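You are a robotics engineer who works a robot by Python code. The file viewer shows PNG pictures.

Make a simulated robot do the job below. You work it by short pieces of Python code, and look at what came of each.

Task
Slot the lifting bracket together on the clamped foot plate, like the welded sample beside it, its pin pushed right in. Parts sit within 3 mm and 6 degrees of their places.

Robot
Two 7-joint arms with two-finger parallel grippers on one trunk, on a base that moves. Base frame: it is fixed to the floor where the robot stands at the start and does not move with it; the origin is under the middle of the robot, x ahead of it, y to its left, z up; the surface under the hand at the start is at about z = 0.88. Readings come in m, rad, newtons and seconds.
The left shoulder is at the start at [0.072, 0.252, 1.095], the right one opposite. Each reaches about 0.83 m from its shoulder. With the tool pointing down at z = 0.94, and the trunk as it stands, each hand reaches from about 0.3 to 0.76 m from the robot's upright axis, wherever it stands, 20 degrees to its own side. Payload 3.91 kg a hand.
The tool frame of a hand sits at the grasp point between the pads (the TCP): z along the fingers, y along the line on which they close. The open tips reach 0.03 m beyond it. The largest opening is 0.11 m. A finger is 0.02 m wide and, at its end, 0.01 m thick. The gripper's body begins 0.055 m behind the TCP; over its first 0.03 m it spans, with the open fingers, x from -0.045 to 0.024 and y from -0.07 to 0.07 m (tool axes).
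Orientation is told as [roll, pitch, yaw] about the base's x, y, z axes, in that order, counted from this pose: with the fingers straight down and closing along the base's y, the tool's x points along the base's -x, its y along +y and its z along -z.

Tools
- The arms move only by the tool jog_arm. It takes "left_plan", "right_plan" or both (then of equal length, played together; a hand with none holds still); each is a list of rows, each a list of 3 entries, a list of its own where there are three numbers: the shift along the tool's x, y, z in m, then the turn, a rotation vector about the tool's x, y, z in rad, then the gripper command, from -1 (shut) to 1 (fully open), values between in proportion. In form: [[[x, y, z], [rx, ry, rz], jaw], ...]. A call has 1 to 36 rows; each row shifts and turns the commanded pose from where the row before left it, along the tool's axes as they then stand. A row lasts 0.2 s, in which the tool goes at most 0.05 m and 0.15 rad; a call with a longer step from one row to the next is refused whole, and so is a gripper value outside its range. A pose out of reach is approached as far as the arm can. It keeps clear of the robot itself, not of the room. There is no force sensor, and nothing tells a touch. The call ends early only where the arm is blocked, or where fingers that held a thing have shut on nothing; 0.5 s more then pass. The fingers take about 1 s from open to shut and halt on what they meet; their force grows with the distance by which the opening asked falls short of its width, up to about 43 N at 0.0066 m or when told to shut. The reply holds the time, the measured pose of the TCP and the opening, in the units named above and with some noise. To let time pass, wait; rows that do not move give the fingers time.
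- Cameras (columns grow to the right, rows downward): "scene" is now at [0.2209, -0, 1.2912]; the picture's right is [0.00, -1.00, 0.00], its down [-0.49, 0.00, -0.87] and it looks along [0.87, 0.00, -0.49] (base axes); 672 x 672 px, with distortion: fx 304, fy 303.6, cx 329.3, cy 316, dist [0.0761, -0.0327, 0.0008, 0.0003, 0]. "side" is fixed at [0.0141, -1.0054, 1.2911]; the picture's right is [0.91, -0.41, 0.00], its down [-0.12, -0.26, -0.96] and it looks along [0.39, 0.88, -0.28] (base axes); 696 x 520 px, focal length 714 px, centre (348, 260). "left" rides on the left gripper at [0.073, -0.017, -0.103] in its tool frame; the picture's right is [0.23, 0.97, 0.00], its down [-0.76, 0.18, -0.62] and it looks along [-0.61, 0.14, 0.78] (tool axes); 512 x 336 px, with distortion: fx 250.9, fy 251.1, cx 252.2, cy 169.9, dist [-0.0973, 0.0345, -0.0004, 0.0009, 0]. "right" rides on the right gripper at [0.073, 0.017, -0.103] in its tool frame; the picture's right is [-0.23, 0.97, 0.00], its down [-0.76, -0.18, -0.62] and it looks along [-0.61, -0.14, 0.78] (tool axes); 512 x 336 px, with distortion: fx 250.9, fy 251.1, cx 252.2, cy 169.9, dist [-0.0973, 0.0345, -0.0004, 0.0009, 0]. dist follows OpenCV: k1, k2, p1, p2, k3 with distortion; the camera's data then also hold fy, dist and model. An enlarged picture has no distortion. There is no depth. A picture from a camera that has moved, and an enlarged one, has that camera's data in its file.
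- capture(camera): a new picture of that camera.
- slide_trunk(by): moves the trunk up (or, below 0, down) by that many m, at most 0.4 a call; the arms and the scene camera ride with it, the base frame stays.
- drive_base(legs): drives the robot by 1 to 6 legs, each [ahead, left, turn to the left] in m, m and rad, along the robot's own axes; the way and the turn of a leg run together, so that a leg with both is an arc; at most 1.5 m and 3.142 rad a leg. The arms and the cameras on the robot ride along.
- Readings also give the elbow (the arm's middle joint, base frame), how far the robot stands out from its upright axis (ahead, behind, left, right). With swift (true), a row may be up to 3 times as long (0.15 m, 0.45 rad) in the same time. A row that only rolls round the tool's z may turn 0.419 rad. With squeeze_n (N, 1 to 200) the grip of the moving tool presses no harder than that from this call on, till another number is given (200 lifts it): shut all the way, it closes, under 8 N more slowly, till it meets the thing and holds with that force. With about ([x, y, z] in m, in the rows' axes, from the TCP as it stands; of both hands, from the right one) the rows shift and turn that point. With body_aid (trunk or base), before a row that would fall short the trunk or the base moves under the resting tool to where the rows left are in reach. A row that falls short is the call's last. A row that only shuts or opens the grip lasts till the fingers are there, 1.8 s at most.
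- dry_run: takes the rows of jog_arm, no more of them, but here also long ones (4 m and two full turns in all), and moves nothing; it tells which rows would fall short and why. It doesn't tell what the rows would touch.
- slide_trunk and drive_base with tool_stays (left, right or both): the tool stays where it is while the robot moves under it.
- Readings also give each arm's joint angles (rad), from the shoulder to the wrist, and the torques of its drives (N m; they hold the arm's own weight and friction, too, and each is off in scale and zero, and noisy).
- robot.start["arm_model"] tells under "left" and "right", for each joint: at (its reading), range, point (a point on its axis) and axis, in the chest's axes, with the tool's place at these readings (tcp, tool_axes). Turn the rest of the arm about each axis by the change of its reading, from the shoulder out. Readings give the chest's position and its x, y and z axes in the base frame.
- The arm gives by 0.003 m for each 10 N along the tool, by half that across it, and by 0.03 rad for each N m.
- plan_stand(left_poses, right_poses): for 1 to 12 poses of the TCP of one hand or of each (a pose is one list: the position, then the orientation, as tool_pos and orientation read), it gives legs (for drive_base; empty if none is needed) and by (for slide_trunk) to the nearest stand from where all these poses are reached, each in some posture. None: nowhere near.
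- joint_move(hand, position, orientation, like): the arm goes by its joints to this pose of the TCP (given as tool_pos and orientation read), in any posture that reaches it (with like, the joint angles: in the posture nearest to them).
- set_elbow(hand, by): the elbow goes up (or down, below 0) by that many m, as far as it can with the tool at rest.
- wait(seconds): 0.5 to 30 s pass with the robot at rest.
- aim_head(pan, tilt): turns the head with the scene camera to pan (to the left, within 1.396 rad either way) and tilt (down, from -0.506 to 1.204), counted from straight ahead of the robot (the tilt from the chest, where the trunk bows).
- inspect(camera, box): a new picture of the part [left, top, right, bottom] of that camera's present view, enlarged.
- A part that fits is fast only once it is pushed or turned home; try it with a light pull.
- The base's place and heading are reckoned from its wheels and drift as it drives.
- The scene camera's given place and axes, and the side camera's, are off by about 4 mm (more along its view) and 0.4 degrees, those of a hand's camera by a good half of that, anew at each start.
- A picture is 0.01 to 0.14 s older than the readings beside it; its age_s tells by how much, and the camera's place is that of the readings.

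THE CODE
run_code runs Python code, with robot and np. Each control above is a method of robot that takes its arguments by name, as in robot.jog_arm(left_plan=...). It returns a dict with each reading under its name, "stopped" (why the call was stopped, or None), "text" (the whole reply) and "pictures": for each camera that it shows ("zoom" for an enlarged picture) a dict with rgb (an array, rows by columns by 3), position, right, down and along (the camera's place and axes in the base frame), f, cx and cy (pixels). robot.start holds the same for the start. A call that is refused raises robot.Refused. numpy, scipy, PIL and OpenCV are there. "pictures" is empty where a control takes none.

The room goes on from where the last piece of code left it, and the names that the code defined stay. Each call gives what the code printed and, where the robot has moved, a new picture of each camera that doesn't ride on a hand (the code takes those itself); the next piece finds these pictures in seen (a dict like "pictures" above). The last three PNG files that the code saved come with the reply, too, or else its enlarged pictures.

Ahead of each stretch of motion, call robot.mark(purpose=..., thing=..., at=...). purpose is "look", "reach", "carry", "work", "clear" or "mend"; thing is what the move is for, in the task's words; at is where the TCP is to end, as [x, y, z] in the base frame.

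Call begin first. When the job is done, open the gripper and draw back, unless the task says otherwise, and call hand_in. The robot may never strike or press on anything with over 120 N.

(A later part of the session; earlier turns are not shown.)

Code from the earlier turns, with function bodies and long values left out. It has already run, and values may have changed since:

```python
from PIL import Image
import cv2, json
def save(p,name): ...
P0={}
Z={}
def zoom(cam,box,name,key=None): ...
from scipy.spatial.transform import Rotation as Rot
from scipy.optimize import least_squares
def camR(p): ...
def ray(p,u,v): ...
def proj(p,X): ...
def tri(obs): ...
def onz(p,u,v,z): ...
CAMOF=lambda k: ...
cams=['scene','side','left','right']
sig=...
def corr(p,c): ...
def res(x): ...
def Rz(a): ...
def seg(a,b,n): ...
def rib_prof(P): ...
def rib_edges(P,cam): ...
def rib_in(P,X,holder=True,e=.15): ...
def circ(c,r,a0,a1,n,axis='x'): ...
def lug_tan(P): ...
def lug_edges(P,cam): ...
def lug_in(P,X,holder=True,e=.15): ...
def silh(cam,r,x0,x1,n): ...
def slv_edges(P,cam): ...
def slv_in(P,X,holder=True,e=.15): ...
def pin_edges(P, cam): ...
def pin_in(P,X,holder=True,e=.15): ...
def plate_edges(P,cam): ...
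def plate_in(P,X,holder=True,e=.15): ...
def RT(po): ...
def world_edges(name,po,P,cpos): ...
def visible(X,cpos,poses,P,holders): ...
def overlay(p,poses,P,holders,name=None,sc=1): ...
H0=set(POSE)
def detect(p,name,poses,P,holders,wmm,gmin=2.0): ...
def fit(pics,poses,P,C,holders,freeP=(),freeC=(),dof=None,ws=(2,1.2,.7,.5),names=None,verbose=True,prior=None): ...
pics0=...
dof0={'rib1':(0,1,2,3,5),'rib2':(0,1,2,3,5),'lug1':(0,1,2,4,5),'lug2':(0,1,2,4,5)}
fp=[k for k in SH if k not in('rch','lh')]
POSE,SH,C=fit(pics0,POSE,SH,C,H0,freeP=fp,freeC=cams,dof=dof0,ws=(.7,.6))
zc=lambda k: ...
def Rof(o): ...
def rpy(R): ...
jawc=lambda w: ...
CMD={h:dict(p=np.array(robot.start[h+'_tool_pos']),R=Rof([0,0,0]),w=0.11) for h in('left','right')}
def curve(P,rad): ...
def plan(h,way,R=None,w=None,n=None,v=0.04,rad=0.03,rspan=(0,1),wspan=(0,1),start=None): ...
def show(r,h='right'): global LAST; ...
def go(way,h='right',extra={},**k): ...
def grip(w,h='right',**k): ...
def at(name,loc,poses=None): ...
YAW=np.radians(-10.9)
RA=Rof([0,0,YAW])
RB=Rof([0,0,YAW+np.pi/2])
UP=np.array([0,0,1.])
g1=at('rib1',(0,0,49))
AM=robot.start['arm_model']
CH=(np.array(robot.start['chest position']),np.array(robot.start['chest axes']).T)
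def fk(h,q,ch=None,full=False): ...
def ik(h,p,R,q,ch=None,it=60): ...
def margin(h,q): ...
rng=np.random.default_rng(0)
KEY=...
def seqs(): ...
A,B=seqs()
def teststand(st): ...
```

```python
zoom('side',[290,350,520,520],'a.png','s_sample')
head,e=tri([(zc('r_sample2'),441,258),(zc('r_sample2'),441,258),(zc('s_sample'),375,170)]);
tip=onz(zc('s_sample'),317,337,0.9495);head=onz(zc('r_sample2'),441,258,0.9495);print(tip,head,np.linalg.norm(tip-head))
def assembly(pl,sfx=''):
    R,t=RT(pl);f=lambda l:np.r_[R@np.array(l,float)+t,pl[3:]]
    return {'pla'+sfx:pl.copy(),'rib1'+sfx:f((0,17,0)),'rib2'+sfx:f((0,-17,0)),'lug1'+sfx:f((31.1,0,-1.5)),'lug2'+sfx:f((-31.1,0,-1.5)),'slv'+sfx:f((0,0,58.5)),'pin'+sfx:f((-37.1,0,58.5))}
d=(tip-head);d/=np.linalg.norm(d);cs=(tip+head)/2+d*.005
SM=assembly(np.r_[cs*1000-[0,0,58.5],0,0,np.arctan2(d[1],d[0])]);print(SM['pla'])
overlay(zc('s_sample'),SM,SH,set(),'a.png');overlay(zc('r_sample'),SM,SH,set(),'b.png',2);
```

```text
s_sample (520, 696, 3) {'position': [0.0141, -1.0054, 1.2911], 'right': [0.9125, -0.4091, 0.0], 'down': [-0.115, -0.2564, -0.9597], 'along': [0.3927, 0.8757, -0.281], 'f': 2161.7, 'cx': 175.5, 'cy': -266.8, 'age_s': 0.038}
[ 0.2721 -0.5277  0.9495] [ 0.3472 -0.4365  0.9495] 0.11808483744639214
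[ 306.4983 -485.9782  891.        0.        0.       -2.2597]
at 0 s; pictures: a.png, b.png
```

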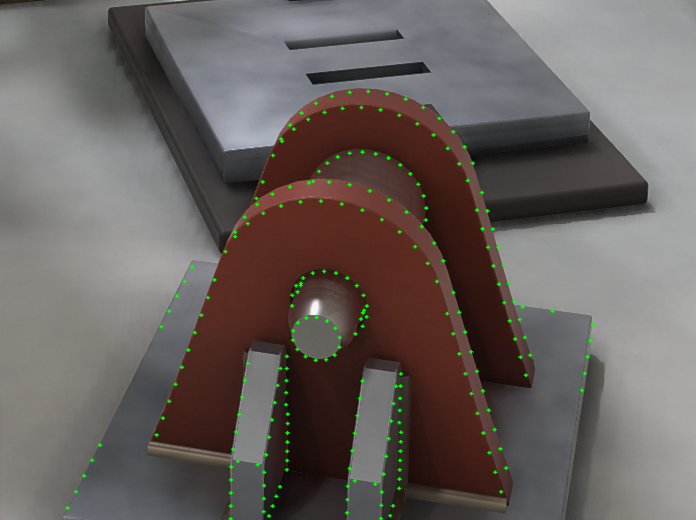

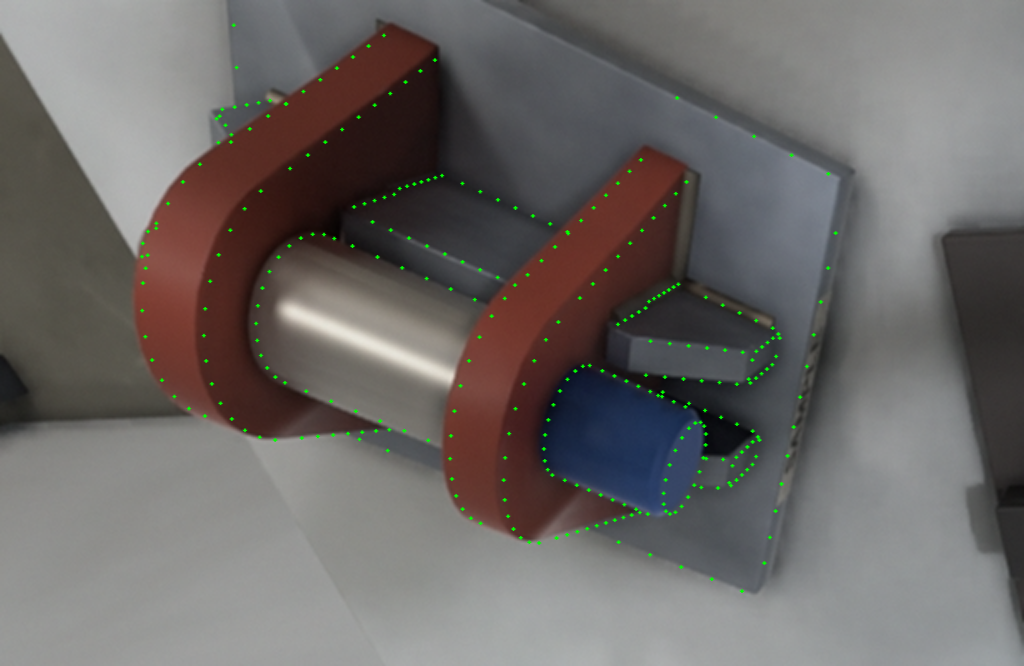

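```python
SM2,_,_=fit(['s_sample','r_sample'],SM,SH,C,set(),ws=(1.5,1,.7),verbose=False)
def rel(poses,ref='pla'):
    R,t=RT(poses[ref])
    for n,po in poses.items():
        if n!=ref:
            Rn,tn=RT(po);print(' ',n,'in',ref,np.round(R.T@(tn-t),2),np.round(np.degrees(Rot.from_matrix(R.T@Rn).as_euler('xyz')),2))
rel(SM2)
robot.mark(purpose='reach',thing='first rib of the bracket',at=g1.tolist())
r=robot.drive_base(legs=[[0,0.29,0]]);print(r['text'])
r=robot.aim_head(pan=-1.1,tilt=0.55);print(r['text'])
```

```text
rib1 in pla [ 2.27 16.96  1.2 ] [0.   0.   0.19]
  rib2 in pla [  1.79 -17.11   0.74] [0.   0.   0.15]
  lug1 in pla [32.73  0.13 -0.34] [0.   0.   0.23]
  lug2 in pla [-29.69   0.3   -0.52] [ 0.    0.   -1.92]
  slv in pla [ 0.12  0.09 59.02] [0.   0.   1.33]
  pin in pla [-35.56  -0.15  59.28] [0.   0.   0.24]
t: 3.3
left_tool_pos: [0.3559, 0.3688, 1.204]
left_orientation: [0.0, 0.001, -0.002]
left_gripper_width: 0.1099
left_joint angles: [2.56, 0.407, -1.138, 1.805, 2.189, -2.011, 1.639]
left_joint torques: [10.31, -0.82, 5.29, -1.84, 0.06, -0.41, -0.08]
left_elbow: [0.3476, 0.6384, 1.2496]
right_tool_pos: [0.3442, 0.0224, 1.1615]
right_orientation: [0.0, -0.001, -0.004]
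right_gripper_width: 0.11
right_joint angles: [0.372, 2.325, 0.738, 2.087, 2.45, -1.56, 0.864]
right_joint torques: [7.1, 5.41, 5.3, -4.96, 0.06, 0.06, -0.03]
right_elbow: [0.1304, -0.1987, 1.3303]
trunk travel left (down, up): [-0.359, 0.155]
robot x, y, heading: [0.0004, 0.2845, -0.001]
stands out: [0.43, 0.304, 0.428, 0.56]
chest position: [0.0548, 0.282, 1.1052]
chest axes: [[0.8651, -0.0026, -0.5017], [0.0032, 1.0, 0.0004], [0.5016, -0.002, 0.8651]]
head pan, tilt: [0.0, 0.511]
t: 4.4
left_tool_pos: [0.3545, 0.3687, 1.2055]
left_orientation: [0.0, 0.001, -0.002]
left_gripper_width: 0.1099
left_joint angles: [2.56, 0.407, -1.138, 1.805, 2.189, -2.011, 1.639]
left_joint torques: [10.08, -0.3, 5.09, -1.83, 0.01, -0.35, -0.06]
left_elbow: [0.3476, 0.6384, 1.2496]
right_tool_pos: [0.3447, 0.0222, 1.1605]
right_orientation: [0.0, -0.001, -0.004]
right_gripper_width: 0.11
right_joint angles: [0.372, 2.325, 0.738, 2.087, 2.45, -1.56, 0.864]
right_joint torques: [6.98, 5.9, 5.15, -5.11, 0.06, 0.02, -0.01]
right_elbow: [0.1304, -0.1987, 1.3303]
trunk travel left (down, up): [-0.359, 0.155]
robot x, y, heading: [0.0004, 0.2848, -0.001]
stands out: [0.43, 0.304, 0.428, 0.56]
chest position: [0.054, 0.2831, 1.1049]
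chest axes: [[0.8651, -0.0028, -0.5017], [0.0032, 1.0, 0.0], [0.5017, -0.0016, 0.8651]]
head pan, tilt: [-0.236, 0.518]
cut short: leg 1
at 4 s; pictures: scene, side
```

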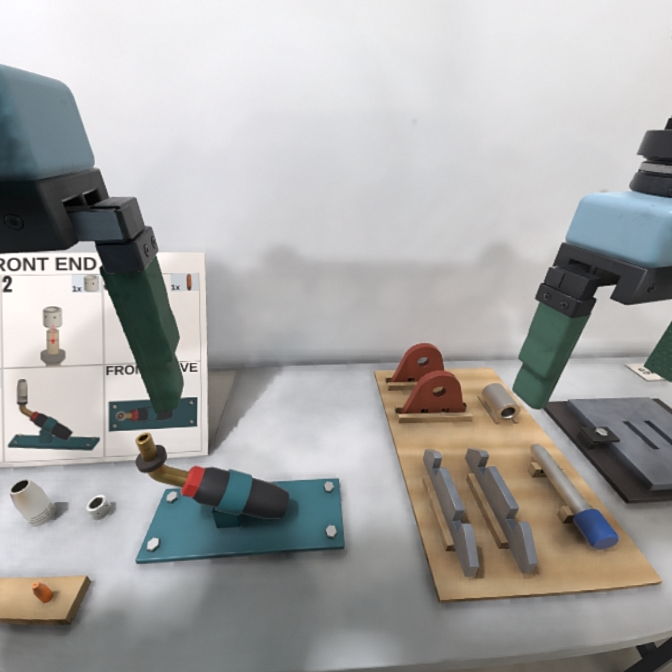

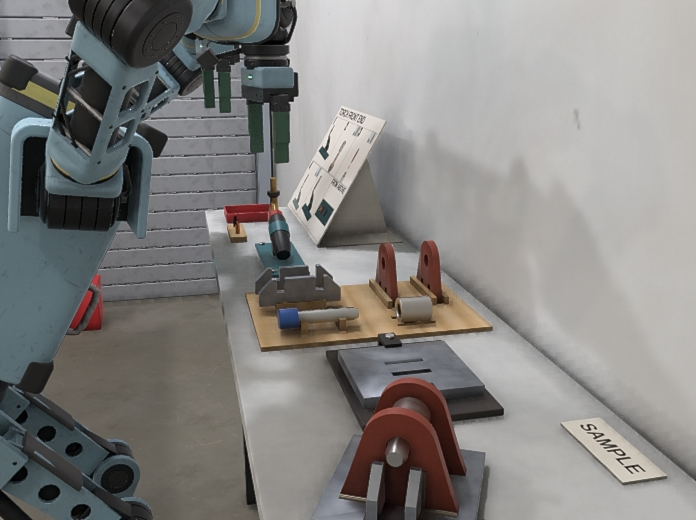

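```python
print(r['stopped'],[k for k in r])
def box_for(p,X,pad=6):
    u=proj(p,X);h,w=p['rgb'].shape[:2];a=np.maximum(u.min(0)-pad,0);b=np.minimum(u.max(0)+pad,[w,h]);return [int(a[0]),int(a[1]),int(b[0]),int(b[1])]
def snap(cam,key,X=None,box=None,pad=6):
    if box is None:
        p=robot.capture(camera=cam)['pictures'][cam]
        if X is not None: box=box_for(corr(p,C[cam]),X,pad)
    if box is not None:p=robot.inspect(camera=cam,box=box)['pictures']['zoom']
    p['_c']={};Z[key]=p;return p
def ptsof(*names,poses=None): return np.vstack([world_edges(n,(poses or POSE)[n],SH,np.array([0,0,2.]))[0] for n in names])
for i in range(5):
    q=robot.capture(camera='right');p=q['pictures']['right'];print(q.get('right_tool_pos'),q.get('right_orientation'),p['position'],p['right'],p['along'],q.get('t'))
save(snap('right','r_1'),'a.png')
snap('right','r_1ribs',ptsof('rib1','rib2'));snap('right','r_1pin',ptsof('pin'));snap('right','r_1lugs',ptsof('lug1','lug2'));snap('right','r_1pla',ptsof('pla'))
snap('scene','c_1ribs',ptsof('rib1','rib2'));snap('scene','c_1pin',ptsof('pin'));snap('scene','c_1lugs',ptsof('lug1','lug2','slv'));snap('scene','c_1pla',ptsof('pla'))
overlay(zc('r_1ribs'),POSE,SH,H0,'b.png',2);overlay(zc('c_1pla'),POSE,SH,H0,'c.png');
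```

```text
None ['stopped', 'text', 't', 'left_tool_pos', 'left_orientation', 'left_gripper_width', 'left_joint angles', 'left_joint torques', 'left_elbow', 'right_tool_pos', 'right_orientation', 'right_gripper_width', 'right_joint angles', 'right_joint torques', 'right_elbow', 'trunk travel left (down, up)', 'robot x, y, heading', 'stands out', 'chest position', 'chest axes', 'head pan, tilt', 'cut short', 'pictures']
None None [0.272  0.0395 1.2636] [ 0.2303  0.9731 -0.0005] [ 0.6067 -0.144  -0.7818] None
None None [0.272  0.0395 1.2636] [ 0.2303  0.9731 -0.0005] [ 0.6067 -0.144  -0.7818] None
None None [0.272  0.0395 1.2636] [ 0.2303  0.9731 -0.0005] [ 0.6067 -0.144  -0.7818] None
None None [0.272  0.0395 1.2636] [ 0.2303  0.9731 -0.0005] [ 0.6067 -0.144  -0.7818] None
None None [0.272  0.0395 1.2636] [ 0.2303  0.9731 -0.0005] [ 0.6067 -0.144  -0.7818] None
at 4 s; pictures: a.png, b.png, c.png
```

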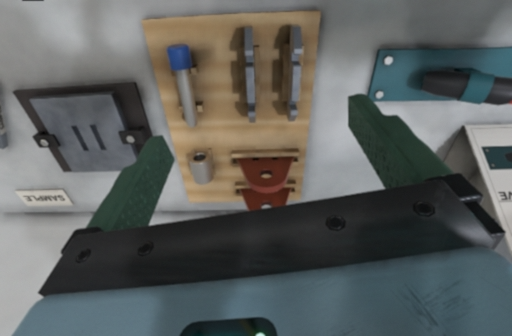

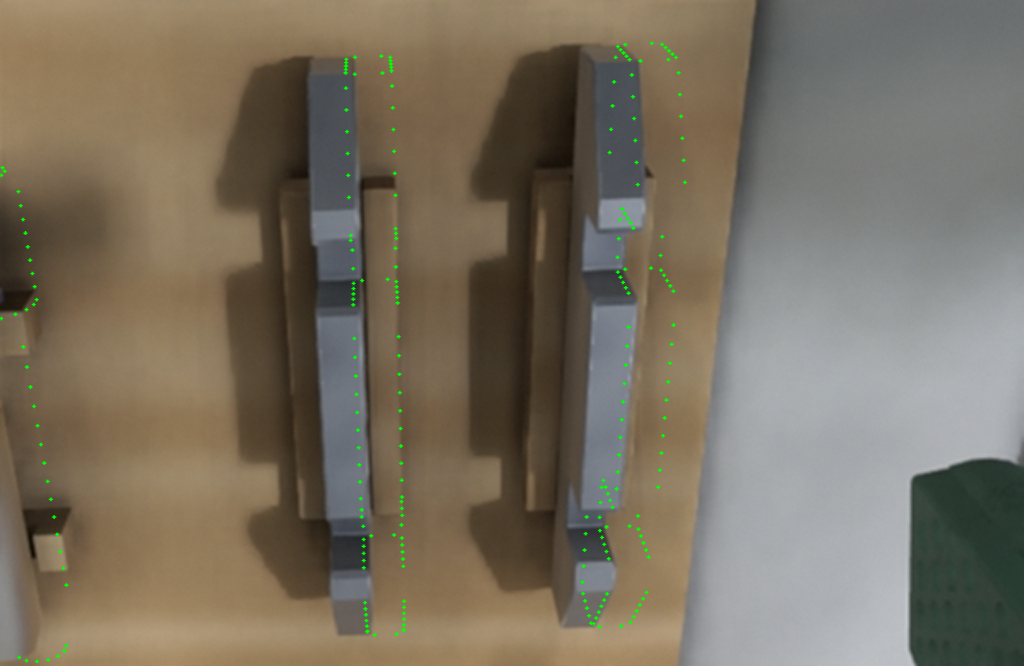

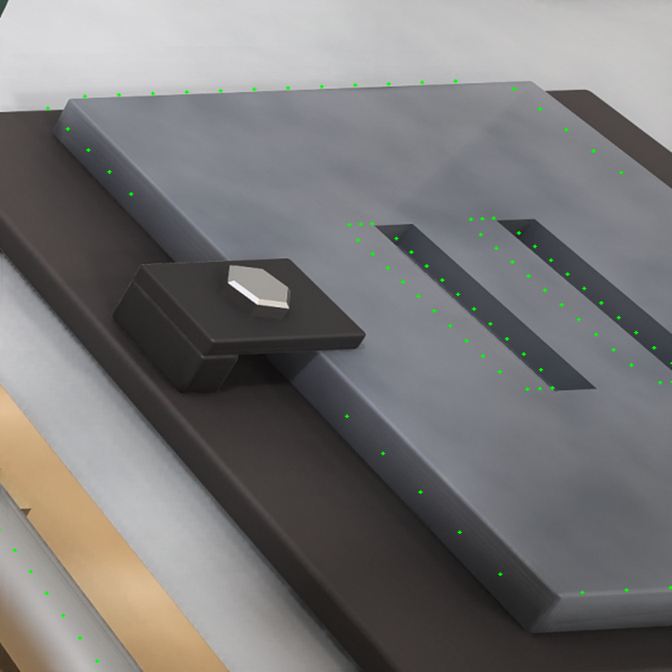

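```python
for k in Z: Z[k]['old']=not k[2].isdigit()
sig['base']=[.02,.02,.0003,.0005,.0005,.02];C['base']=np.array([0,-.008,0,0,0,0.])
def zcorr(k,Cd):
    q=corr(Z[k],Cd[CAMOF(k)])
    if Z[k].get('old') or k[0]=='s':
        b=Cd['base'];R=Rot.from_rotvec(b[3:]).as_matrix();c0=np.array([.42,-.1,.92])
        q['position']=R@(q['position']-c0)+c0+b[:3]
        for a in('right','down','along'):q[a]=R@q[a]
    return q
zc=lambda k:zcorr(k,C)
def fit(pics,poses,P,C,holders,freeP=(),freeC=(),dof=None,ws=(2,1.2,.7,.5),names=None,verbose=True,prior=None):
    poses={k:v.copy() for k,v in poses.items()};P=dict(P);C={k:v.copy() for k,v in C.items()}
    names=names or list(poses);dof=dof or {}
    for k in pics: Z[k].setdefault('_c',{})
    idx=[(n,j) for n in names for j in dof.get(n,(0,1,2,5))]
    p00={k:v.copy() for k,v in poses.items()};SC=np.array([1000,1000,1000,500,500,500.])
    def unpack(x):
        po={k:v.copy() for k,v in poses.items()};Q=dict(P);D=dict(C);i=0
        for n,j in idx: po[n][j]=x[i]/(1 if j<3 else 50);i+=1
        for k in freeP:Q[k]=x[i];i+=1
        for c in freeC:D[c]=x[i:i+6]/SC;i+=6
        return po,Q,D
    for wmm in ws:
        obs=[(k,n,detect(zcorr(k,C),n,poses,P,holders,wmm)) for k in pics for n in names]
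        obs=[o for o in obs if len(o[2])>2];sg=max(.2,wmm/4)
        def res(x,split=False):
            po,Q,D=unpack(x);zz={k:zcorr(k,D) for k in pics};r=[];cache={}
            for k,n,o in obs:
                key=(n,tuple(np.round(zz[k]['position'],3)) if n[:3] in('pin','slv') else 0)
                if key not in cache:cache[key]=world_edges(n,po[n],Q,zz[k]['position'])[0]
                u=proj(zz[k],cache[key][o[:,0].astype(int)]);r.append(((u-o[:,1:3])*o[:,3:5]).sum(1)*o[:,5])
            if split:return r
            r=np.concatenate(r)/sg;r=np.sign(r)*np.sqrt(np.log1p(r*r))*.5
            ex=[D[c]/sig[c] for c in freeC]+[np.array([(po[n][j]-p00[n][j])/(10 if j<3 else .1) for n,j in idx])]
            if prior:ex.append(prior(po,Q))
            return np.concatenate([r]+ex+[np.array([(Q[k]-P[k])/3 for k in freeP])])
        x0=np.array([poses[n][j]*(1 if j<3 else 50) for n,j in idx]+[P[k] for k in freeP]+[v for c in freeC for v in C[c]*SC],float)
        s=least_squares(lambda d:res(x0+d),0*x0,max_nfev=10)
        poses,P,C=unpack(x0+s.x)
    if verbose:
        rr=res(x0+s.x,True)
        print(' '.join(f'{k}/{n}:{len(r)},{np.sqrt((r**2).mean()):.2f}' for (k,n,o),r in zip(obs,rr)))
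        for n in names:print(n,np.round(poses[n][:3],2),np.round(np.degrees(poses[n][3:]),2))
        if freeP:print({k:round(float(P[k]),2) for k in freeP})
        for c in freeC:print(c,C[c][:3]*1000,np.degrees(C[c][3:]))
    return poses,P,C
POSE_old={k:v.copy() for k,v in POSE.items()}
for k in POSE:POSE[k][1]-=8
pics1=['r_1ribs','r_1pin','r_1lugs','r_1pla','c_1ribs','c_1pin','c_1lugs','c_1pla']
P1,_,_=fit(pics1,POSE,SH,C,H0,dof={n:(0,1) for n in POSE},ws=(3,2,1),verbose=False)
for n in P1:print(n,P1[n][:2]-POSE_old[n][:2])
POSE,SH,C=fit(pics0+pics1,POSE,SH,C,H0,freeP=fp,freeC=cams+['base'],dof=dof0,ws=(2,1.2,.8))
```

```text
pla [-2.6898 -7.7962]
rib1 [-1.5649 -7.8188]
rib2 [-1.4288 -8.0177]
lug1 [-1.9471 -8.4442]
lug2 [-2.0363 -8.7126]
slv [-2.1114 -8.1835]
pin [-1.8978 -7.7893]
s_ribs/rib1:120,0.16 s_ribs/rib2:96,0.17 s_ribs/pin:81,0.06 s_lugs/lug1:83,0.12 s_lugs/lug2:86,0.12 s_lugs/slv:55,0.17 s_lugs/pin:8,0.09 s_plate/pla:93,0.30 s_plate/slv:25,0.17 s_plate/pin:21,0.26 c_ribs/rib1:116,0.16 c_ribs/rib2:116,0.15 c_lugs/rib1:24,0.11 c_lugs/rib2:18,0.15 c_lugs/lug1:115,0.18 c_lugs/lug2:99,0.16 c_lugs/slv:67,0.22 c_lugs/pin:7,0.05 c_plate/pla:96,0.06 c_pin/pin:83,0.03 l_ribs/rib1:117,0.24 l_ribs/rib2:114,0.34 l_ribs/slv:29,0.32 l_ribs/pin:56,0.12 l_lugs/rib1:19,0.46 l_lugs/rib2:43,0.35 l_lugs/lug1:113,0.28 l_lugs/lug2:115,0.21 l_lugs/slv:30,0.28 l_plate/pla:46,0.06 l_plate/slv:24,0.25 l_plate/pin:58,0.10 r_plate/pla:96,0.31 r_ribs/rib1:81,0.20 r_ribs/rib2:43,0.16 r_ribs/pin:54,0.11 r_board/pla:64,0.36 r_board/rib1:80,0.24 r_board/rib2:42,0.34 r_board/lug1:73,0.48 r_board/slv:11,0.24 r_board/pin:54,0.30 r_1ribs/rib1:121,0.25 r_1ribs/rib2:117,0.23 r_1ribs/pin:10,0.08 r_1pin/pla:3,0.05 r_1pin/rib1:100,0.26 r_1pin/pin:82,0.16 r_1lugs/lug1:113,0.22 r_1lugs/lug2:66,0.29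 r_1lugs/slv:18,0.18 r_1pla/pla:90,0.07 c_1ribs/rib1:116,0.17 c_1ribs/rib2:114,0.13 c_1ribs/pin:9,0.09 c_1pin/rib1:29,0.12 c_1pin/pin:81,0.07 c_1lugs/rib1:16,0.15 c_1lugs/rib2:10,0.14 c_1lugs/lug1:103,0.20 c_1lugs/lug2:89,0.21 c_1lugs/slv:62,0.19 c_1pla/pla:74,0.12 c_1pla/pin:9,0.05
pla [ 418.49 -287.19  902.53] [  0.     0.   -11.08]
rib1 [384.98   9.36 894.94] [  0.01   0.   -11.08]
rib2 [396.45  68.21 894.97] [ -0.07   0.   -11.05]
lug1 [535.94   0.24 885.32] [  0.     0.06 -11.18]
lug2 [609.71 -14.14 885.27] [  0.    -0.07 -11.13]
slv [ 523.46 -115.49  905.5 ] [  0.     0.   -11.16]
pin [346.94 -81.01 906.5 ] [  0.     0.   -11.03]
{'rL': 65.86, 'rh': 43.54, 'rhe': 21.74, 'rni': 24.47, 'rno': 37.69, 'rnd': 21.61, 'rxt': 44.32, 'rt': 9.74, 'lw': 54.53, 'lc': 59.99, 'lR': 33.76, 'lt': 11.8, 'lhy': 0.07, 'lr': 11.19, 'lni': 11.61, 'lno': 22.43, 'lnd': 24.0, 'sR': 18.97, 'sL': 24.04, 'sr': 12.36, 'pR': 15.1, 'pR2': 12.94, 'pH': 27.99, 'pr': 9.95, 'pr2': 6.98, 'pL': 92.04, 'fL': 74.76, 'fW': 69.82, 'ss': 16.97, 'sw': 5.3, 'sl': 25.41, 'sx': 0.28, 'sy': -0.26}
scene [ 1.993  -1.0132  3.5039] [0.0966 0.4592 0.1169]
side [1.4205 2.2886 1.6878] [-0.17   -0.153  -0.0772]
left [-0.5027  1.1261 -2.7482] [ 0.1953 -0.0925 -0.1119]
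right [-0.1322 -1.5551 -0.1899] [-0.1167 -0.07   -0.1731]
base [-1.9304 -7.9755 -0.2587] [-0.0159  0.0006 -0.2014]
at 4 s; pictures: none, as the robot has not moved
```

```python
YAW=np.radians(-11.08);RA=Rof([0,0,YAW]);RB=Rof([0,0,YAW+np.pi/2]);U=Rz(YAW)[:,0];V=Rz(YAW)[:,1]
CMD['right']=dict(p=np.array([0.3445,0.0223,1.161]),R=Rof([0,0,-0.003]),w=.11)
g1=at('rib1',(0,0,49))
MOUNT=[]
def addmount(r,p):
    Rt=Rof(r['right_orientation']);MOUNT.append(np.r_[Rt.T@(p['position']-np.array(r['right_tool_pos'])),Rot.from_matrix(Rt.T@camR(p)).as_rotvec()])
addmount(robot.start,P0['right']);addmount(r,Z['r_1'])
def tcp_of(p):
    m=np.mean(MOUNT,0);Rt=camR(p)@Rot.from_rotvec(m[3:]).as_matrix().T;return p['position']-Rt@m[:3],Rt
def tcp(add=True):
    p=robot.capture(camera='right')['pictures']['right']
    if add:addmount(LAST,p)
    P,R=tcp_of(p);print('  tcp',P*1000,'deg',np.degrees(rpy(R)),'err(U,V,z)',Rz(YAW).T@(P-CMD['right']['p'])*1000,'rot err',np.degrees(Rz(YAW).T@Rot.from_matrix(R@CMD['right']['R'].T).as_rotvec()));return P,R
robot.mark(purpose='reach',thing='first rib of the bracket',at=g1.tolist())
go([g1+.10*UP,g1+.04*UP],R=RA,w=.034,n=8,rspan=(0,.85),wspan=(0,.8));tcp()
print(np.array(MOUNT))
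overlay(corr(snap('right','r_2'),C['right']),POSE,SH,H0,'a.png',2)
snap('right','r_2rib',ptsof('rib1'));overlay(zc('r_2rib'),POSE,SH,H0,'b.png',2)
save(snap('side','s_2',box=[240,215,370,315]),'c.png')
```

```text
t 6.5 stopped None pos [0.3857 0.0088 0.9837] err mm [ 0.7222 -0.5572 -0.2427] ori [-0.003, -0.001, -0.191] cmd [ 0.      0.     -0.1934] w 0.0344
  q [0.079, 2.339, 0.496, 2.269, 2.079, -1.101, 1.124] tau [9.54, 5.09, 5.6, -2.72, 0.0, 0.12, 0.03] elbow [0.1992, -0.1997, 1.3046] chest [0.0539, 0.2831, 1.1049]
  tcp [384.5716   9.0549 983.0485] deg [ -0.2445   0.0022 -10.9654] err(U,V,z) [-0.3405 -0.3747 -0.8942] rot err [-0.2445  0.0019  0.1146]
[[ 0.0719  0.0176 -0.1021 -0.4788 -0.6037  1.7248]
 [ 0.0727  0.017  -0.1032 -0.4775 -0.6025  1.7227]
 [ 0.0738  0.0176 -0.1017 -0.4753 -0.6038  1.7238]]
at 6 s; pictures: scene, side, a.png, b.png, c.png
```

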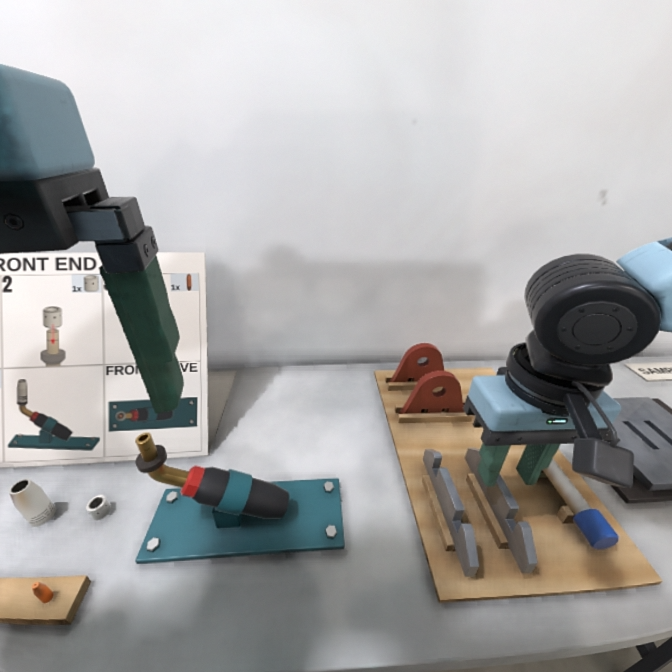

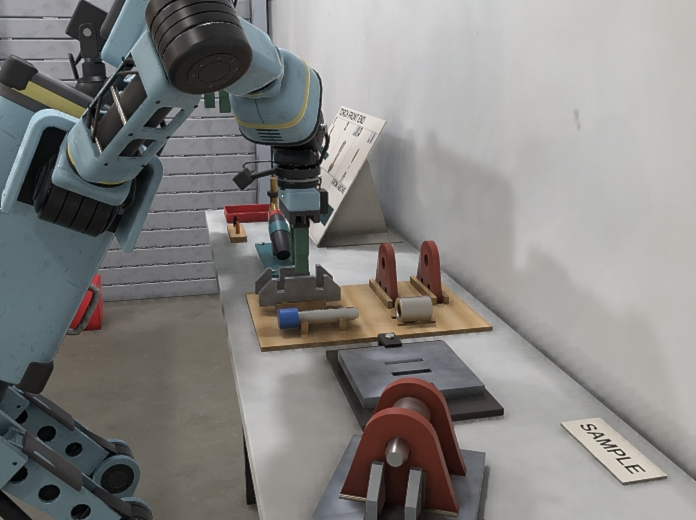

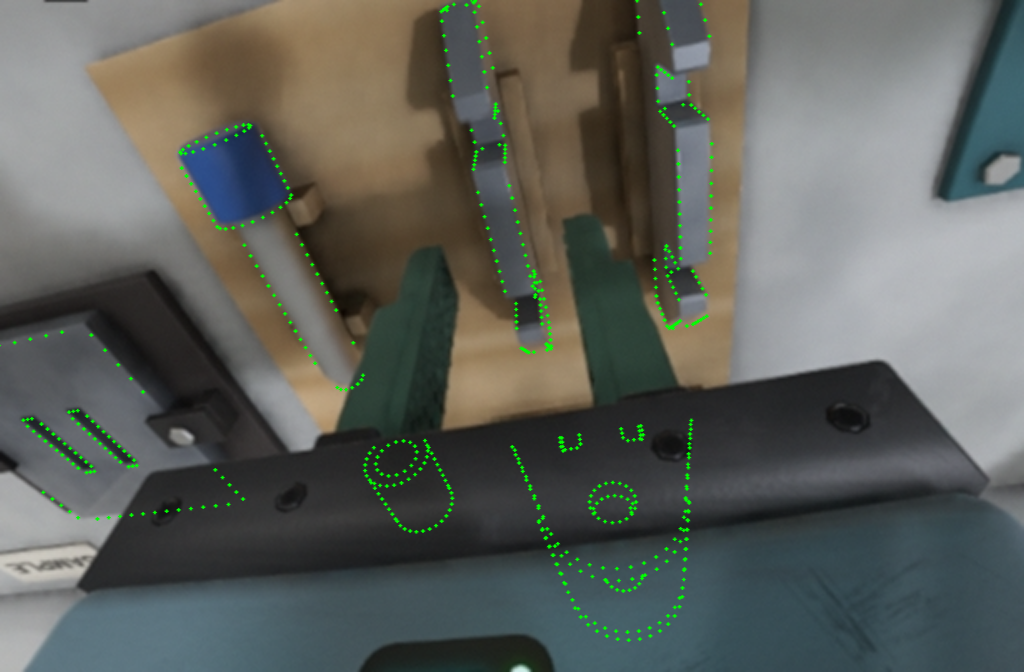

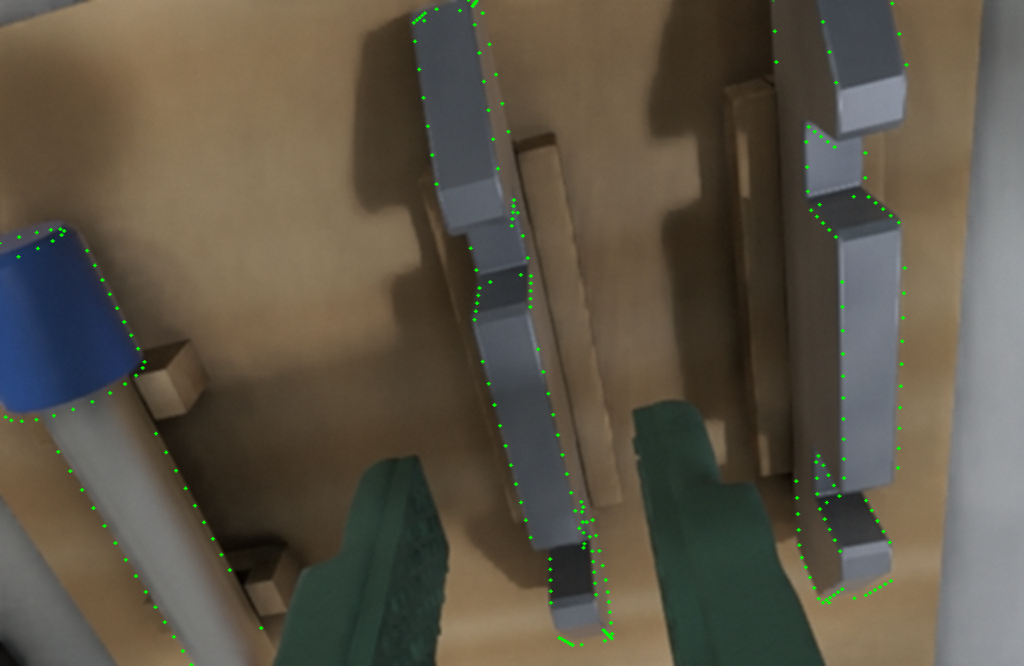

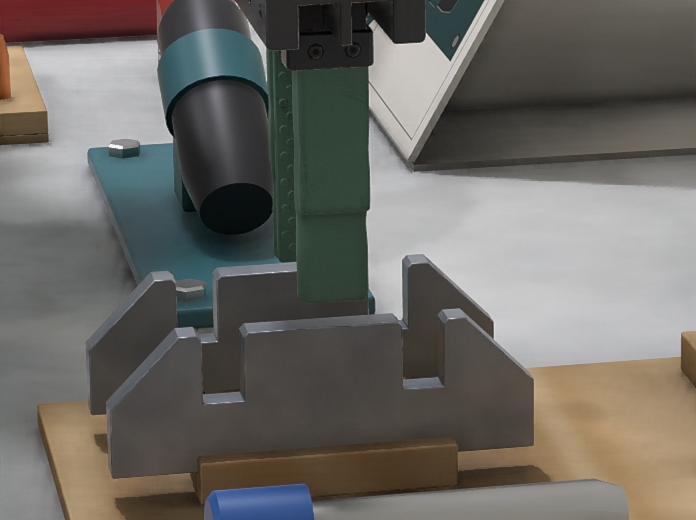

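```python
snap('right','r_2pin',ptsof('pin'));snap('right','r_2pla',box=[0,140,130,236])
pics2=['r_2rib','r_2pin','r_2pla']
POSE,SH,C=fit(pics0+pics1+pics2,POSE,SH,C,H0,freeP=fp,freeC=cams+['base'],dof=dof0,ws=(2,1.2,.8))
def fingers(p,P,R,w,im,sc=1):
    for s in(-1,1):
        L=[[(x,s*y,30),(x,s*y,3)] for x in(-10,10) for y in(w*500,w*500+10)]+[[(-10,s*y,30),(10,s*y,30)] for y in(w*500,w*500+10)]+[[(x,s*w*500,30),(x,s*(w*500+10),30)] for x in(-10,10)]
        for l in L:
            u=(proj(p,np.array(l)@R.T/1000+P)*sc-.5)*16;cv2.line(im,tuple(u[0].astype(int)),tuple(u[1].astype(int)),(255,255,0),1,cv2.LINE_AA,4)
    return im
P,R=tcp(False)
for k,n,sc in(('r_2rib','a.png',2),('s_2','b.png',1)):
    Image.fromarray(fingers(zc(k),P,R,.0344,overlay(zc(k),POSE,SH,H0,None,sc),sc)).save(n)
```

```text
s_ribs/rib1:119,0.18 s_ribs/rib2:96,0.17 s_ribs/pin:80,0.08 s_lugs/lug1:83,0.12 s_lugs/lug2:82,0.10 s_lugs/slv:55,0.17 s_lugs/pin:8,0.06 s_plate/pla:93,0.31 s_plate/slv:25,0.18 s_plate/pin:21,0.30 c_ribs/rib1:116,0.15 c_ribs/rib2:116,0.14 c_lugs/rib1:24,0.17 c_lugs/rib2:18,0.15 c_lugs/lug1:115,0.19 c_lugs/lug2:98,0.18 c_lugs/slv:67,0.21 c_lugs/pin:7,0.07 c_plate/pla:96,0.11 c_pin/pin:83,0.05 l_ribs/rib1:118,0.25 l_ribs/rib2:114,0.34 l_ribs/slv:28,0.28 l_ribs/pin:56,0.13 l_lugs/rib1:19,0.44 l_lugs/rib2:43,0.35 l_lugs/lug1:114,0.29 l_lugs/lug2:115,0.21 l_lugs/slv:29,0.23 l_plate/pla:46,0.07 l_plate/slv:23,0.25 l_plate/pin:58,0.11 r_plate/pla:96,0.32 r_ribs/rib1:81,0.22 r_ribs/rib2:42,0.16 r_ribs/pin:54,0.16 r_board/pla:64,0.38 r_board/rib1:79,0.25 r_board/rib2:41,0.36 r_board/lug1:73,0.58 r_board/slv:11,0.21 r_board/pin:54,0.34 r_1ribs/rib1:121,0.25 r_1ribs/rib2:117,0.25 r_1ribs/pin:10,0.05 r_1pin/pla:3,0.14 r_1pin/rib1:100,0.26 r_1pin/pin:82,0.22 r_1lugs/lug1:110,0.23 r_1lugs/lug2:67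,0.39 r_1lugs/slv:18,0.21 r_1pla/pla:90,0.17 c_1ribs/rib1:116,0.17 c_1ribs/rib2:114,0.13 c_1ribs/pin:9,0.11 c_1pin/rib1:29,0.13 c_1pin/pin:81,0.07 c_1lugs/rib1:16,0.14 c_1lugs/rib2:9,0.15 c_1lugs/lug1:97,0.18 c_1lugs/lug2:86,0.19 c_1lugs/slv:62,0.19 c_1pla/pla:74,0.15 c_1pla/pin:9,0.05 r_2rib/rib1:102,0.24 r_2rib/rib2:90,0.20 r_2rib/pin:50,0.15 r_2pin/pla:6,0.41 r_2pin/rib1:12,0.10 r_2pin/pin:75,0.18 r_2pla/pla:61,0.23
pla [ 419.22 -288.89  899.87] [  0.     0.   -11.02]
rib1 [385.73   9.01 891.83] [ -0.13   0.   -11.09]
rib2 [397.3   68.17 891.69] [ -0.16   0.   -11.1 ]
lug1 [537.24  -0.12 882.17] [  0.     0.18 -11.23]
lug2 [611.31 -14.59 881.97] [  0.     0.03 -11.18]
slv [ 524.64 -116.38  902.38] [  0.     0.   -11.14]
pin [347.49 -81.75 903.65] [  0.     0.   -11.03]
{'rL': 66.12, 'rh': 43.8, 'rhe': 21.79, 'rni': 24.55, 'rno': 37.84, 'rnd': 21.77, 'rxt': 44.42, 'rt': 9.8, 'lw': 54.59, 'lc': 60.01, 'lR': 33.9, 'lt': 11.85, 'lhy': 0.14, 'lr': 11.24, 'lni': 11.7, 'lno': 22.55, 'lnd': 23.84, 'sR': 19.08, 'sL': 24.09, 'sr': 12.43, 'pR': 15.14, 'pR2': 13.05, 'pH': 28.19, 'pr': 10.0, 'pr2': 6.98, 'pL': 92.37, 'fL': 74.86, 'fW': 70.21, 'ss': 17.07, 'sw': 5.34, 'sl': 25.48, 'sx': 0.25, 'sy': -0.21}
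scene [ 0.1852 -0.5949  4.7896] [-0.0464  0.56    0.0501]
side [ 1.4001  2.3449 -0.6587] [-0.2934 -0.1181  0.    ]
left [ 1.0898  1.9604 -0.7511] [ 0.3802 -0.1643 -0.0991]
right [0.7838 0.3046 1.6206] [ 0.2645 -0.1994 -0.2715]
base [-1.8987 -9.2912 -0.1717] [ 0.     -0.0112 -0.1703]
  tcp [384.5716   9.0549 983.0485] deg [ -0.2445   0.0022 -10.9654] err(U,V,z) [-0.3405 -0.3747 -0.8942] rot err [-0.2445  0.0019  0.1146]
at 6 s; pictures: a.png, b.png
```

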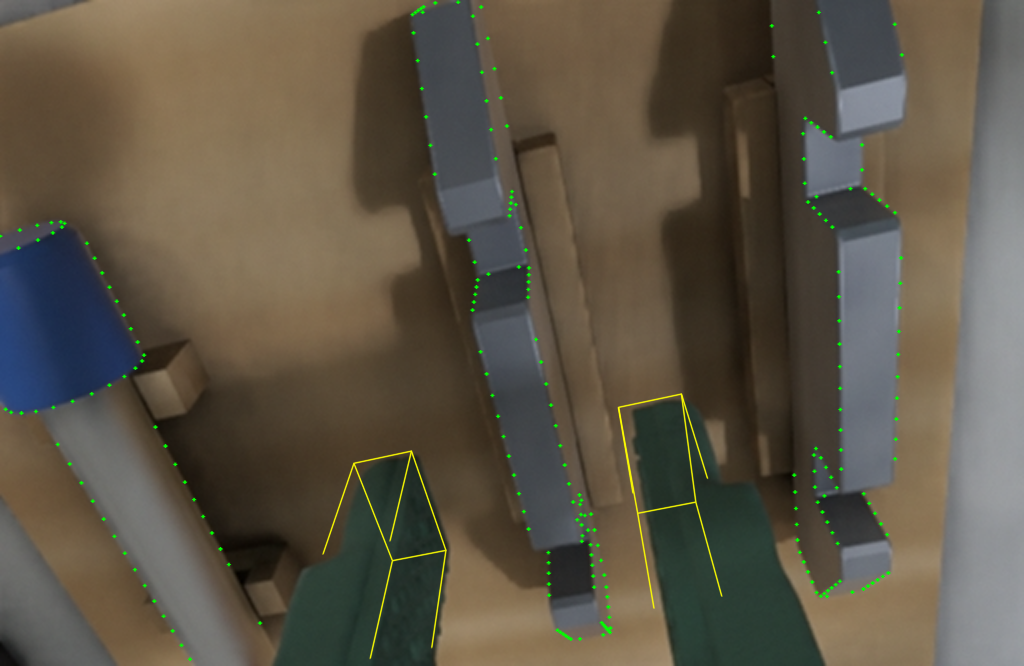

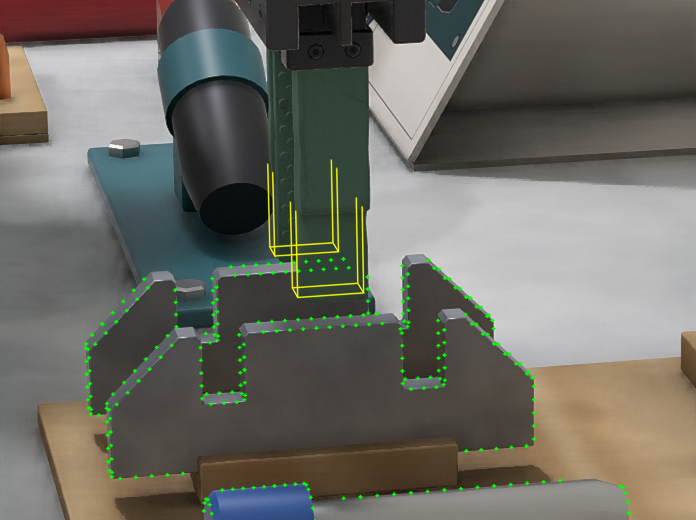

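```python
def d(u=0,v=0,z=0): return (u*U+v*V+z*UP)/1000
cp=lambda:CMD['right']['p'].copy()
go([cp()+d(0,-1.1,-41)],n=4,w=.026);grip(0);tcp()
snap('right','r_3',box=[150,0,380,150]);snap('right','r_3all');snap('side','s_3',box=[240,235,370,335])
overlay(zc('r_3all'),POSE,SH,H0,'a.png',2);overlay(zc('s_3'),POSE,SH,H0,'b.png');
```

```text
t 7.8 stopped None pos [0.3852 0.0078 0.9428] err mm [ 0.4336 -0.4777 -0.1427] ori [-0.003, -0.001, -0.193] cmd [ 0.      0.     -0.1934] w 0.0272
  q [-0.009, 2.354, 0.45, 2.297, 1.97, -0.995, 1.18] tau [10.59, 4.79, 5.49, -2.43, 0.0, 0.0, -0.05] elbow [0.2158, -0.198, 1.2903] chest [0.0539, 0.2831, 1.1049]
t 8.3 stopped None pos [0.3853 0.0081 0.9428] err mm [ 0.5336 -0.1777 -0.1427] ori [-0.003, -0.001, -0.193] cmd [ 0.      0.     -0.1934] w 0.0095
  q [-0.009, 2.354, 0.45, 2.297, 1.97, -0.995, 1.18] tau [10.36, 5.32, 5.52, -2.46, 0.04, -0.13, -0.03] elbow [0.2191, -0.1947, 1.2911] chest [0.054, 0.2833, 1.1049]
  tcp [385.9666   7.792  942.9914] deg [ -0.1235  -0.0415 -10.9837] err(U,V,z) [ 1.2712 -0.2459  0.0487] rot err [-0.1235 -0.0416  0.0962]
at 8 s; pictures: scene, side, a.png, b.png
```

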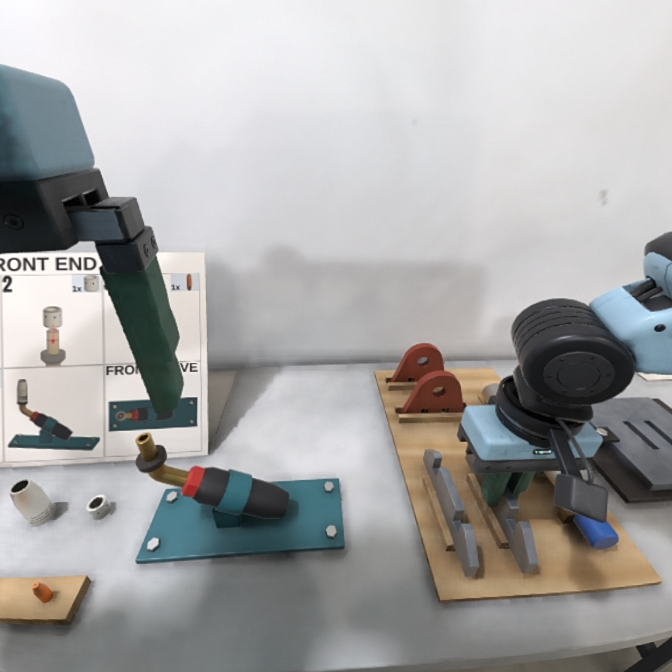

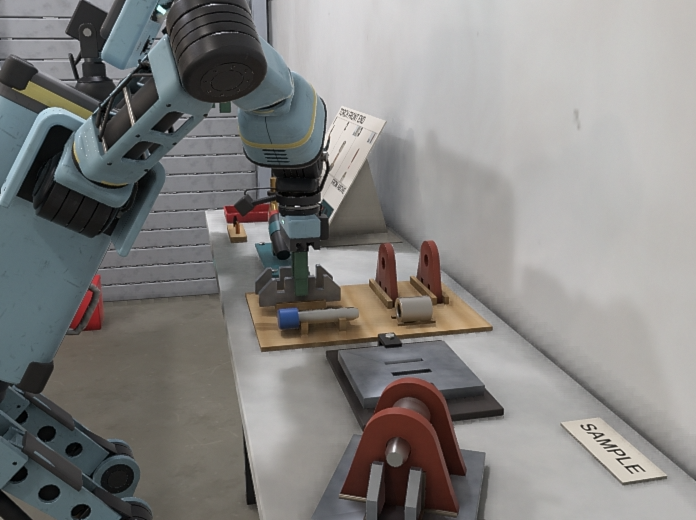

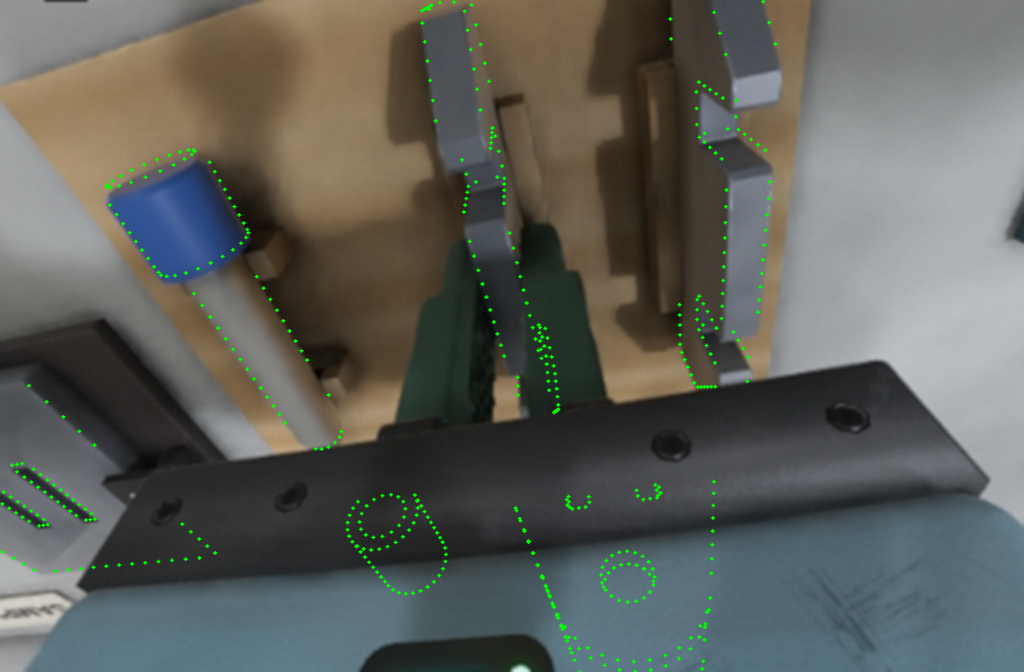

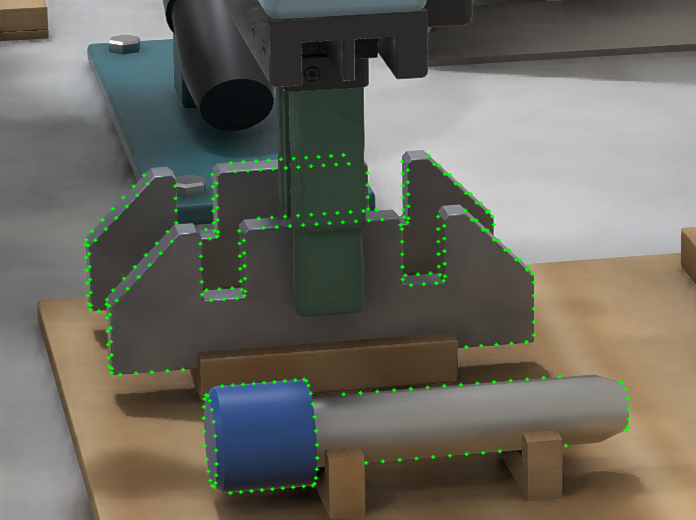

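```python
import re
def stopof(k):
    m=re.match(r'(\w)_(\d*)',k);return m.group(1)+(m.group(2) or '0')
def zcorr(k,Cd):
    q=corr(Z[k],Cd[CAMOF(k)]);s=stopof(k)
    if s in Cd:q=corr(q,Cd[s])
    if Z[k].get('old') or k[0]=='s':
        b=Cd['base'];R=Rot.from_rotvec(b[3:]).as_matrix();c0=np.array([.42,-.1,.92])
        q['position']=R@(q['position']-c0)+c0+b[:3]
        for a in('right','down','along'):q[a]=R@q[a]
    return q
def newstop(s,t=.0007,r=.0015): C[s]=np.zeros(6);sig[s]=[t]*3+[r]*3
for s_ in('r0','r1','r2','r3','c1'):newstop(s_)
snap('right','r_3pin',box=[45,65,200,230]);snap('right','r_3b',box=[190,60,400,200])
def scaleprior(po,Q):
    return np.array([(np.linalg.norm(po['rib1'][:2]-po['rib2'][:2])-60)/.05,(np.linalg.norm(po['lug1'][:2]-po['lug2'][:2])-75)/.07,(Q['ss']-17)/.03,(Q['pL']+Q['pH']-120)/.07,(po['rib1'][2]-po['rib2'][2])/.03,(po['lug1'][2]-po['lug2'][2])/.03])
pics3=['r_3','r_3pin']
_,_,C=fit(pics3,POSE,SH,C,H0,freeC=['r3'],dof={n:() for n in POSE},ws=(3,2,1),verbose=False)
POSE,SH,C=fit(pics0+pics1+pics2+pics3,POSE,SH,C,H0,freeP=fp,freeC=cams+['base','r0','r1','r2','r3','c1'],dof=dof0,ws=(1.2,.8),prior=scaleprior)
```

```text
s_ribs/rib1:120,0.16 s_ribs/rib2:96,0.17 s_ribs/pin:81,0.06 s_lugs/lug1:83,0.12 s_lugs/lug2:86,0.12 s_lugs/slv:55,0.17 s_lugs/pin:8,0.08 s_plate/pla:93,0.30 s_plate/slv:25,0.17 s_plate/pin:21,0.29 c_ribs/rib1:116,0.15 c_ribs/rib2:116,0.15 c_lugs/rib1:24,0.11 c_lugs/rib2:18,0.15 c_lugs/lug1:115,0.17 c_lugs/lug2:99,0.17 c_lugs/slv:67,0.22 c_lugs/pin:7,0.05 c_plate/pla:96,0.06 c_pin/pin:83,0.03 l_ribs/rib1:117,0.24 l_ribs/rib2:115,0.37 l_ribs/slv:28,0.28 l_ribs/pin:56,0.13 l_lugs/rib1:19,0.46 l_lugs/rib2:43,0.35 l_lugs/lug1:114,0.28 l_lugs/lug2:115,0.22 l_lugs/slv:29,0.24 l_plate/pla:46,0.07 l_plate/slv:23,0.25 l_plate/pin:58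,0.11 r_plate/pla:96,0.33 r_ribs/rib1:81,0.20 r_ribs/rib2:43,0.16 r_ribs/pin:54,0.12 r_board/pla:64,0.38 r_board/rib1:80,0.24 r_board/rib2:41,0.34 r_board/lug1:73,0.47 r_board/slv:11,0.22 r_board/pin:54,0.31 r_1ribs/rib1:121,0.26 r_1ribs/rib2:118,0.23 r_1ribs/pin:10,0.06 r_1pin/pla:3,0.09 r_1pin/rib1:100,0.26 r_1pin/pin:82,0.15 r_1lugs/lug1:110,0.21 r_1lugs/lug2:66,0.29 r_1lugs/slv:18,0.18 r_1pla/pla:90,0.06 c_1ribs/rib1:116,0.18 c_1ribs/rib2:115,0.13 c_1ribs/pin:9,0.10 c_1pin/rib1:29,0.11 c_1pin/pin:81,0.10 c_1lugs/rib1:16,0.16 c_1lugs/rib2:10,0.15 c_1lugs/lug1:101,0.18 c_1lugs/lug2:89,0.20 c_1lugs/slv:62,0.20 c_1pla/pla:74,0.12 c_1pla/pin:9,0.07 r_2rib/rib1:100,0.23 r_2rib/rib2:90,0.20 r_2rib/pin:50,0.10 r_2pin/pla:5,0.30 r_2pin/rib1:12,0.08 r_2pin/pin:74,0.11 r_2pla/pla:62,0.12 r_3/rib1:52,0.17 r_3/rib2:34,0.26 r_3pin/pla:5,0.09 r_3pin/rib1:13,0.13 r_3pin/pin:76,0.17
pla [ 418.25 -286.8   902.05] [  0.     0.   -11.14]
rib1 [384.98   9.81 894.59] [  0.03   0.   -11.1 ]
rib2 [396.53  68.68 894.6 ] [ -0.03   0.   -11.1 ]
lug1 [536.04   0.54 884.96] [  0.     0.03 -11.24]
lug2 [609.66 -13.89 884.96] [  0.    -0.01 -11.17]
slv [ 523.4  -115.18  905.08] [  0.     0.   -11.22]
pin [346.88 -80.5  906.1 ] [  0.     0.   -11.11]
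{'rL': 65.86, 'rh': 43.59, 'rhe': 21.77, 'rni': 24.47, 'rno': 37.7, 'rnd': 21.64, 'rxt': 44.27, 'rt': 9.74, 'lw': 54.54, 'lc': 59.96, 'lR': 33.76, 'lt': 11.81, 'lhy': 0.04, 'lr': 11.21, 'lni': 11.64, 'lno': 22.47, 'lnd': 23.98, 'sR': 18.98, 'sL': 24.04, 'sr': 12.37, 'pR': 15.09, 'pR2': 12.94, 'pH': 27.99, 'pr': 9.96, 'pr2': 7.02, 'pL': 92.03, 'fL': 74.78, 'fW': 69.83, 'ss': 16.99, 'sw': 5.3, 'sl': 25.41, 'sx': 0.31, 'sy': -0.28}
scene [ 1.4196 -0.5425  3.7846] [0.1082 0.4885 0.1294]
side [1.026  2.8241 2.0092] [-0.1604 -0.1373 -0.056 ]
left [-0.1194  0.9328 -2.3125] [ 0.184  -0.0975 -0.0875]
right [ 0.4657 -1.2215 -0.2592] [-0.0547 -0.0903 -0.1445]
base [-2.0483 -7.9967 -0.1502] [-0.0073 -0.006  -0.2312]
r0 [ 0.0071 -0.4724  0.2523] [-0.0314 -0.0179 -0.0257]
r1 [-0.155  -0.4192  0.2728] [-0.0388  0.0013  0.0307]
r2 [-0.005   1.3496 -0.111 ] [ 0.0435  0.0908 -0.0232]
r3 [ 0.2701 -0.7631 -0.4408] [ 0.0099 -0.1021 -0.0264]
c1 [ 0.1054 -0.3703 -0.1657] [-0.0193 -0.0059  0.0308]
at 8 s; pictures: 102_zoom.png, 103_zoom.png
```

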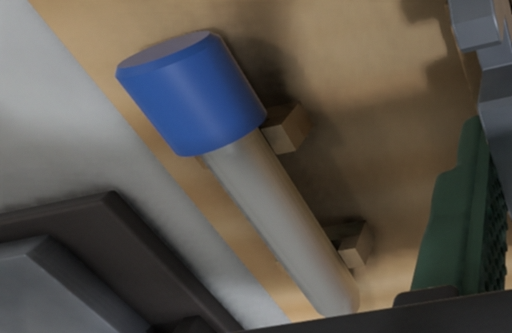

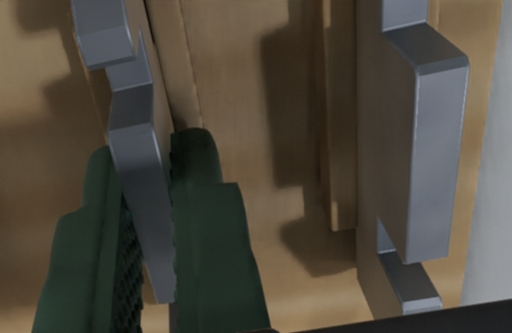

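```python
POSE['pla'][:3]=at('pla',(SH['sx'],SH['sy'],0))*1000;SH['sx']=SH['sy']=0
GR={'rib1':cp()-POSE['rib1'][:3]/1000};print(GR)
t1=at('pla',(0,17,0))+GR['rib1']
robot.mark(purpose='carry',thing='first rib into the foot plate slot',at=t1.tolist())
c0=cp();go([c0+d(z=65),np.r_[t1[:2],c0[2]+.065],t1+d(z=14)],rad=.025,v=.042);tcp()
HOLD=set(POSE)-{'rib1'}
POSE['rib1'][:3]=at('pla',(0,17,14))*1000
def look(i,names,sc=True):
    X=ptsof(*names);newstop(f'r{i}');ks=[f'r_{i}a',f'r_{i}b',f's_{i}']
    snap('right',ks[0],X,pad=15);snap('right',ks[1],np.vstack([X,ptsof('pla')]));snap('side',ks[2],X,pad=15)
    if sc:
        ks.append(f'c_1_{i}');snap('scene',ks[-1],X,pad=15)
    return ks
ks=look(4,['rib1'])
for k,n,sc in zip([ks[1],ks[2],ks[3]],'abc',(2,1,1)):overlay(zc(k),POSE,SH,HOLD,n+'.png',sc)
```

```text
{'rib1': array([-0.0002, -0.0015,  0.0484])}
t 11.1 stopped None pos [ 0.4212 -0.2719  0.9637] err mm [-0.3673  0.0921 -0.6976] ori [-0.003, 0.001, -0.193] cmd [ 0.      0.     -0.1934] w 0.0095
  q [0.356, 1.831, 0.106, 1.705, 1.815, -1.473, 0.346] tau [9.75, 14.43, 9.25, -1.82, 0.01, -0.06, -0.04] elbow [0.1158, -0.2866, 1.1763] chest [0.0542, 0.2828, 1.1049]
  tcp [ 421.6705 -272.8099  963.4507] deg [ -0.1176   0.0397 -10.924 ] err(U,V,z) [ 0.2584 -0.7828 -0.9469] rot err [-0.1176  0.0395  0.1561]
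at 11 s; pictures: scene, side, a.png, b.png, c.png
```

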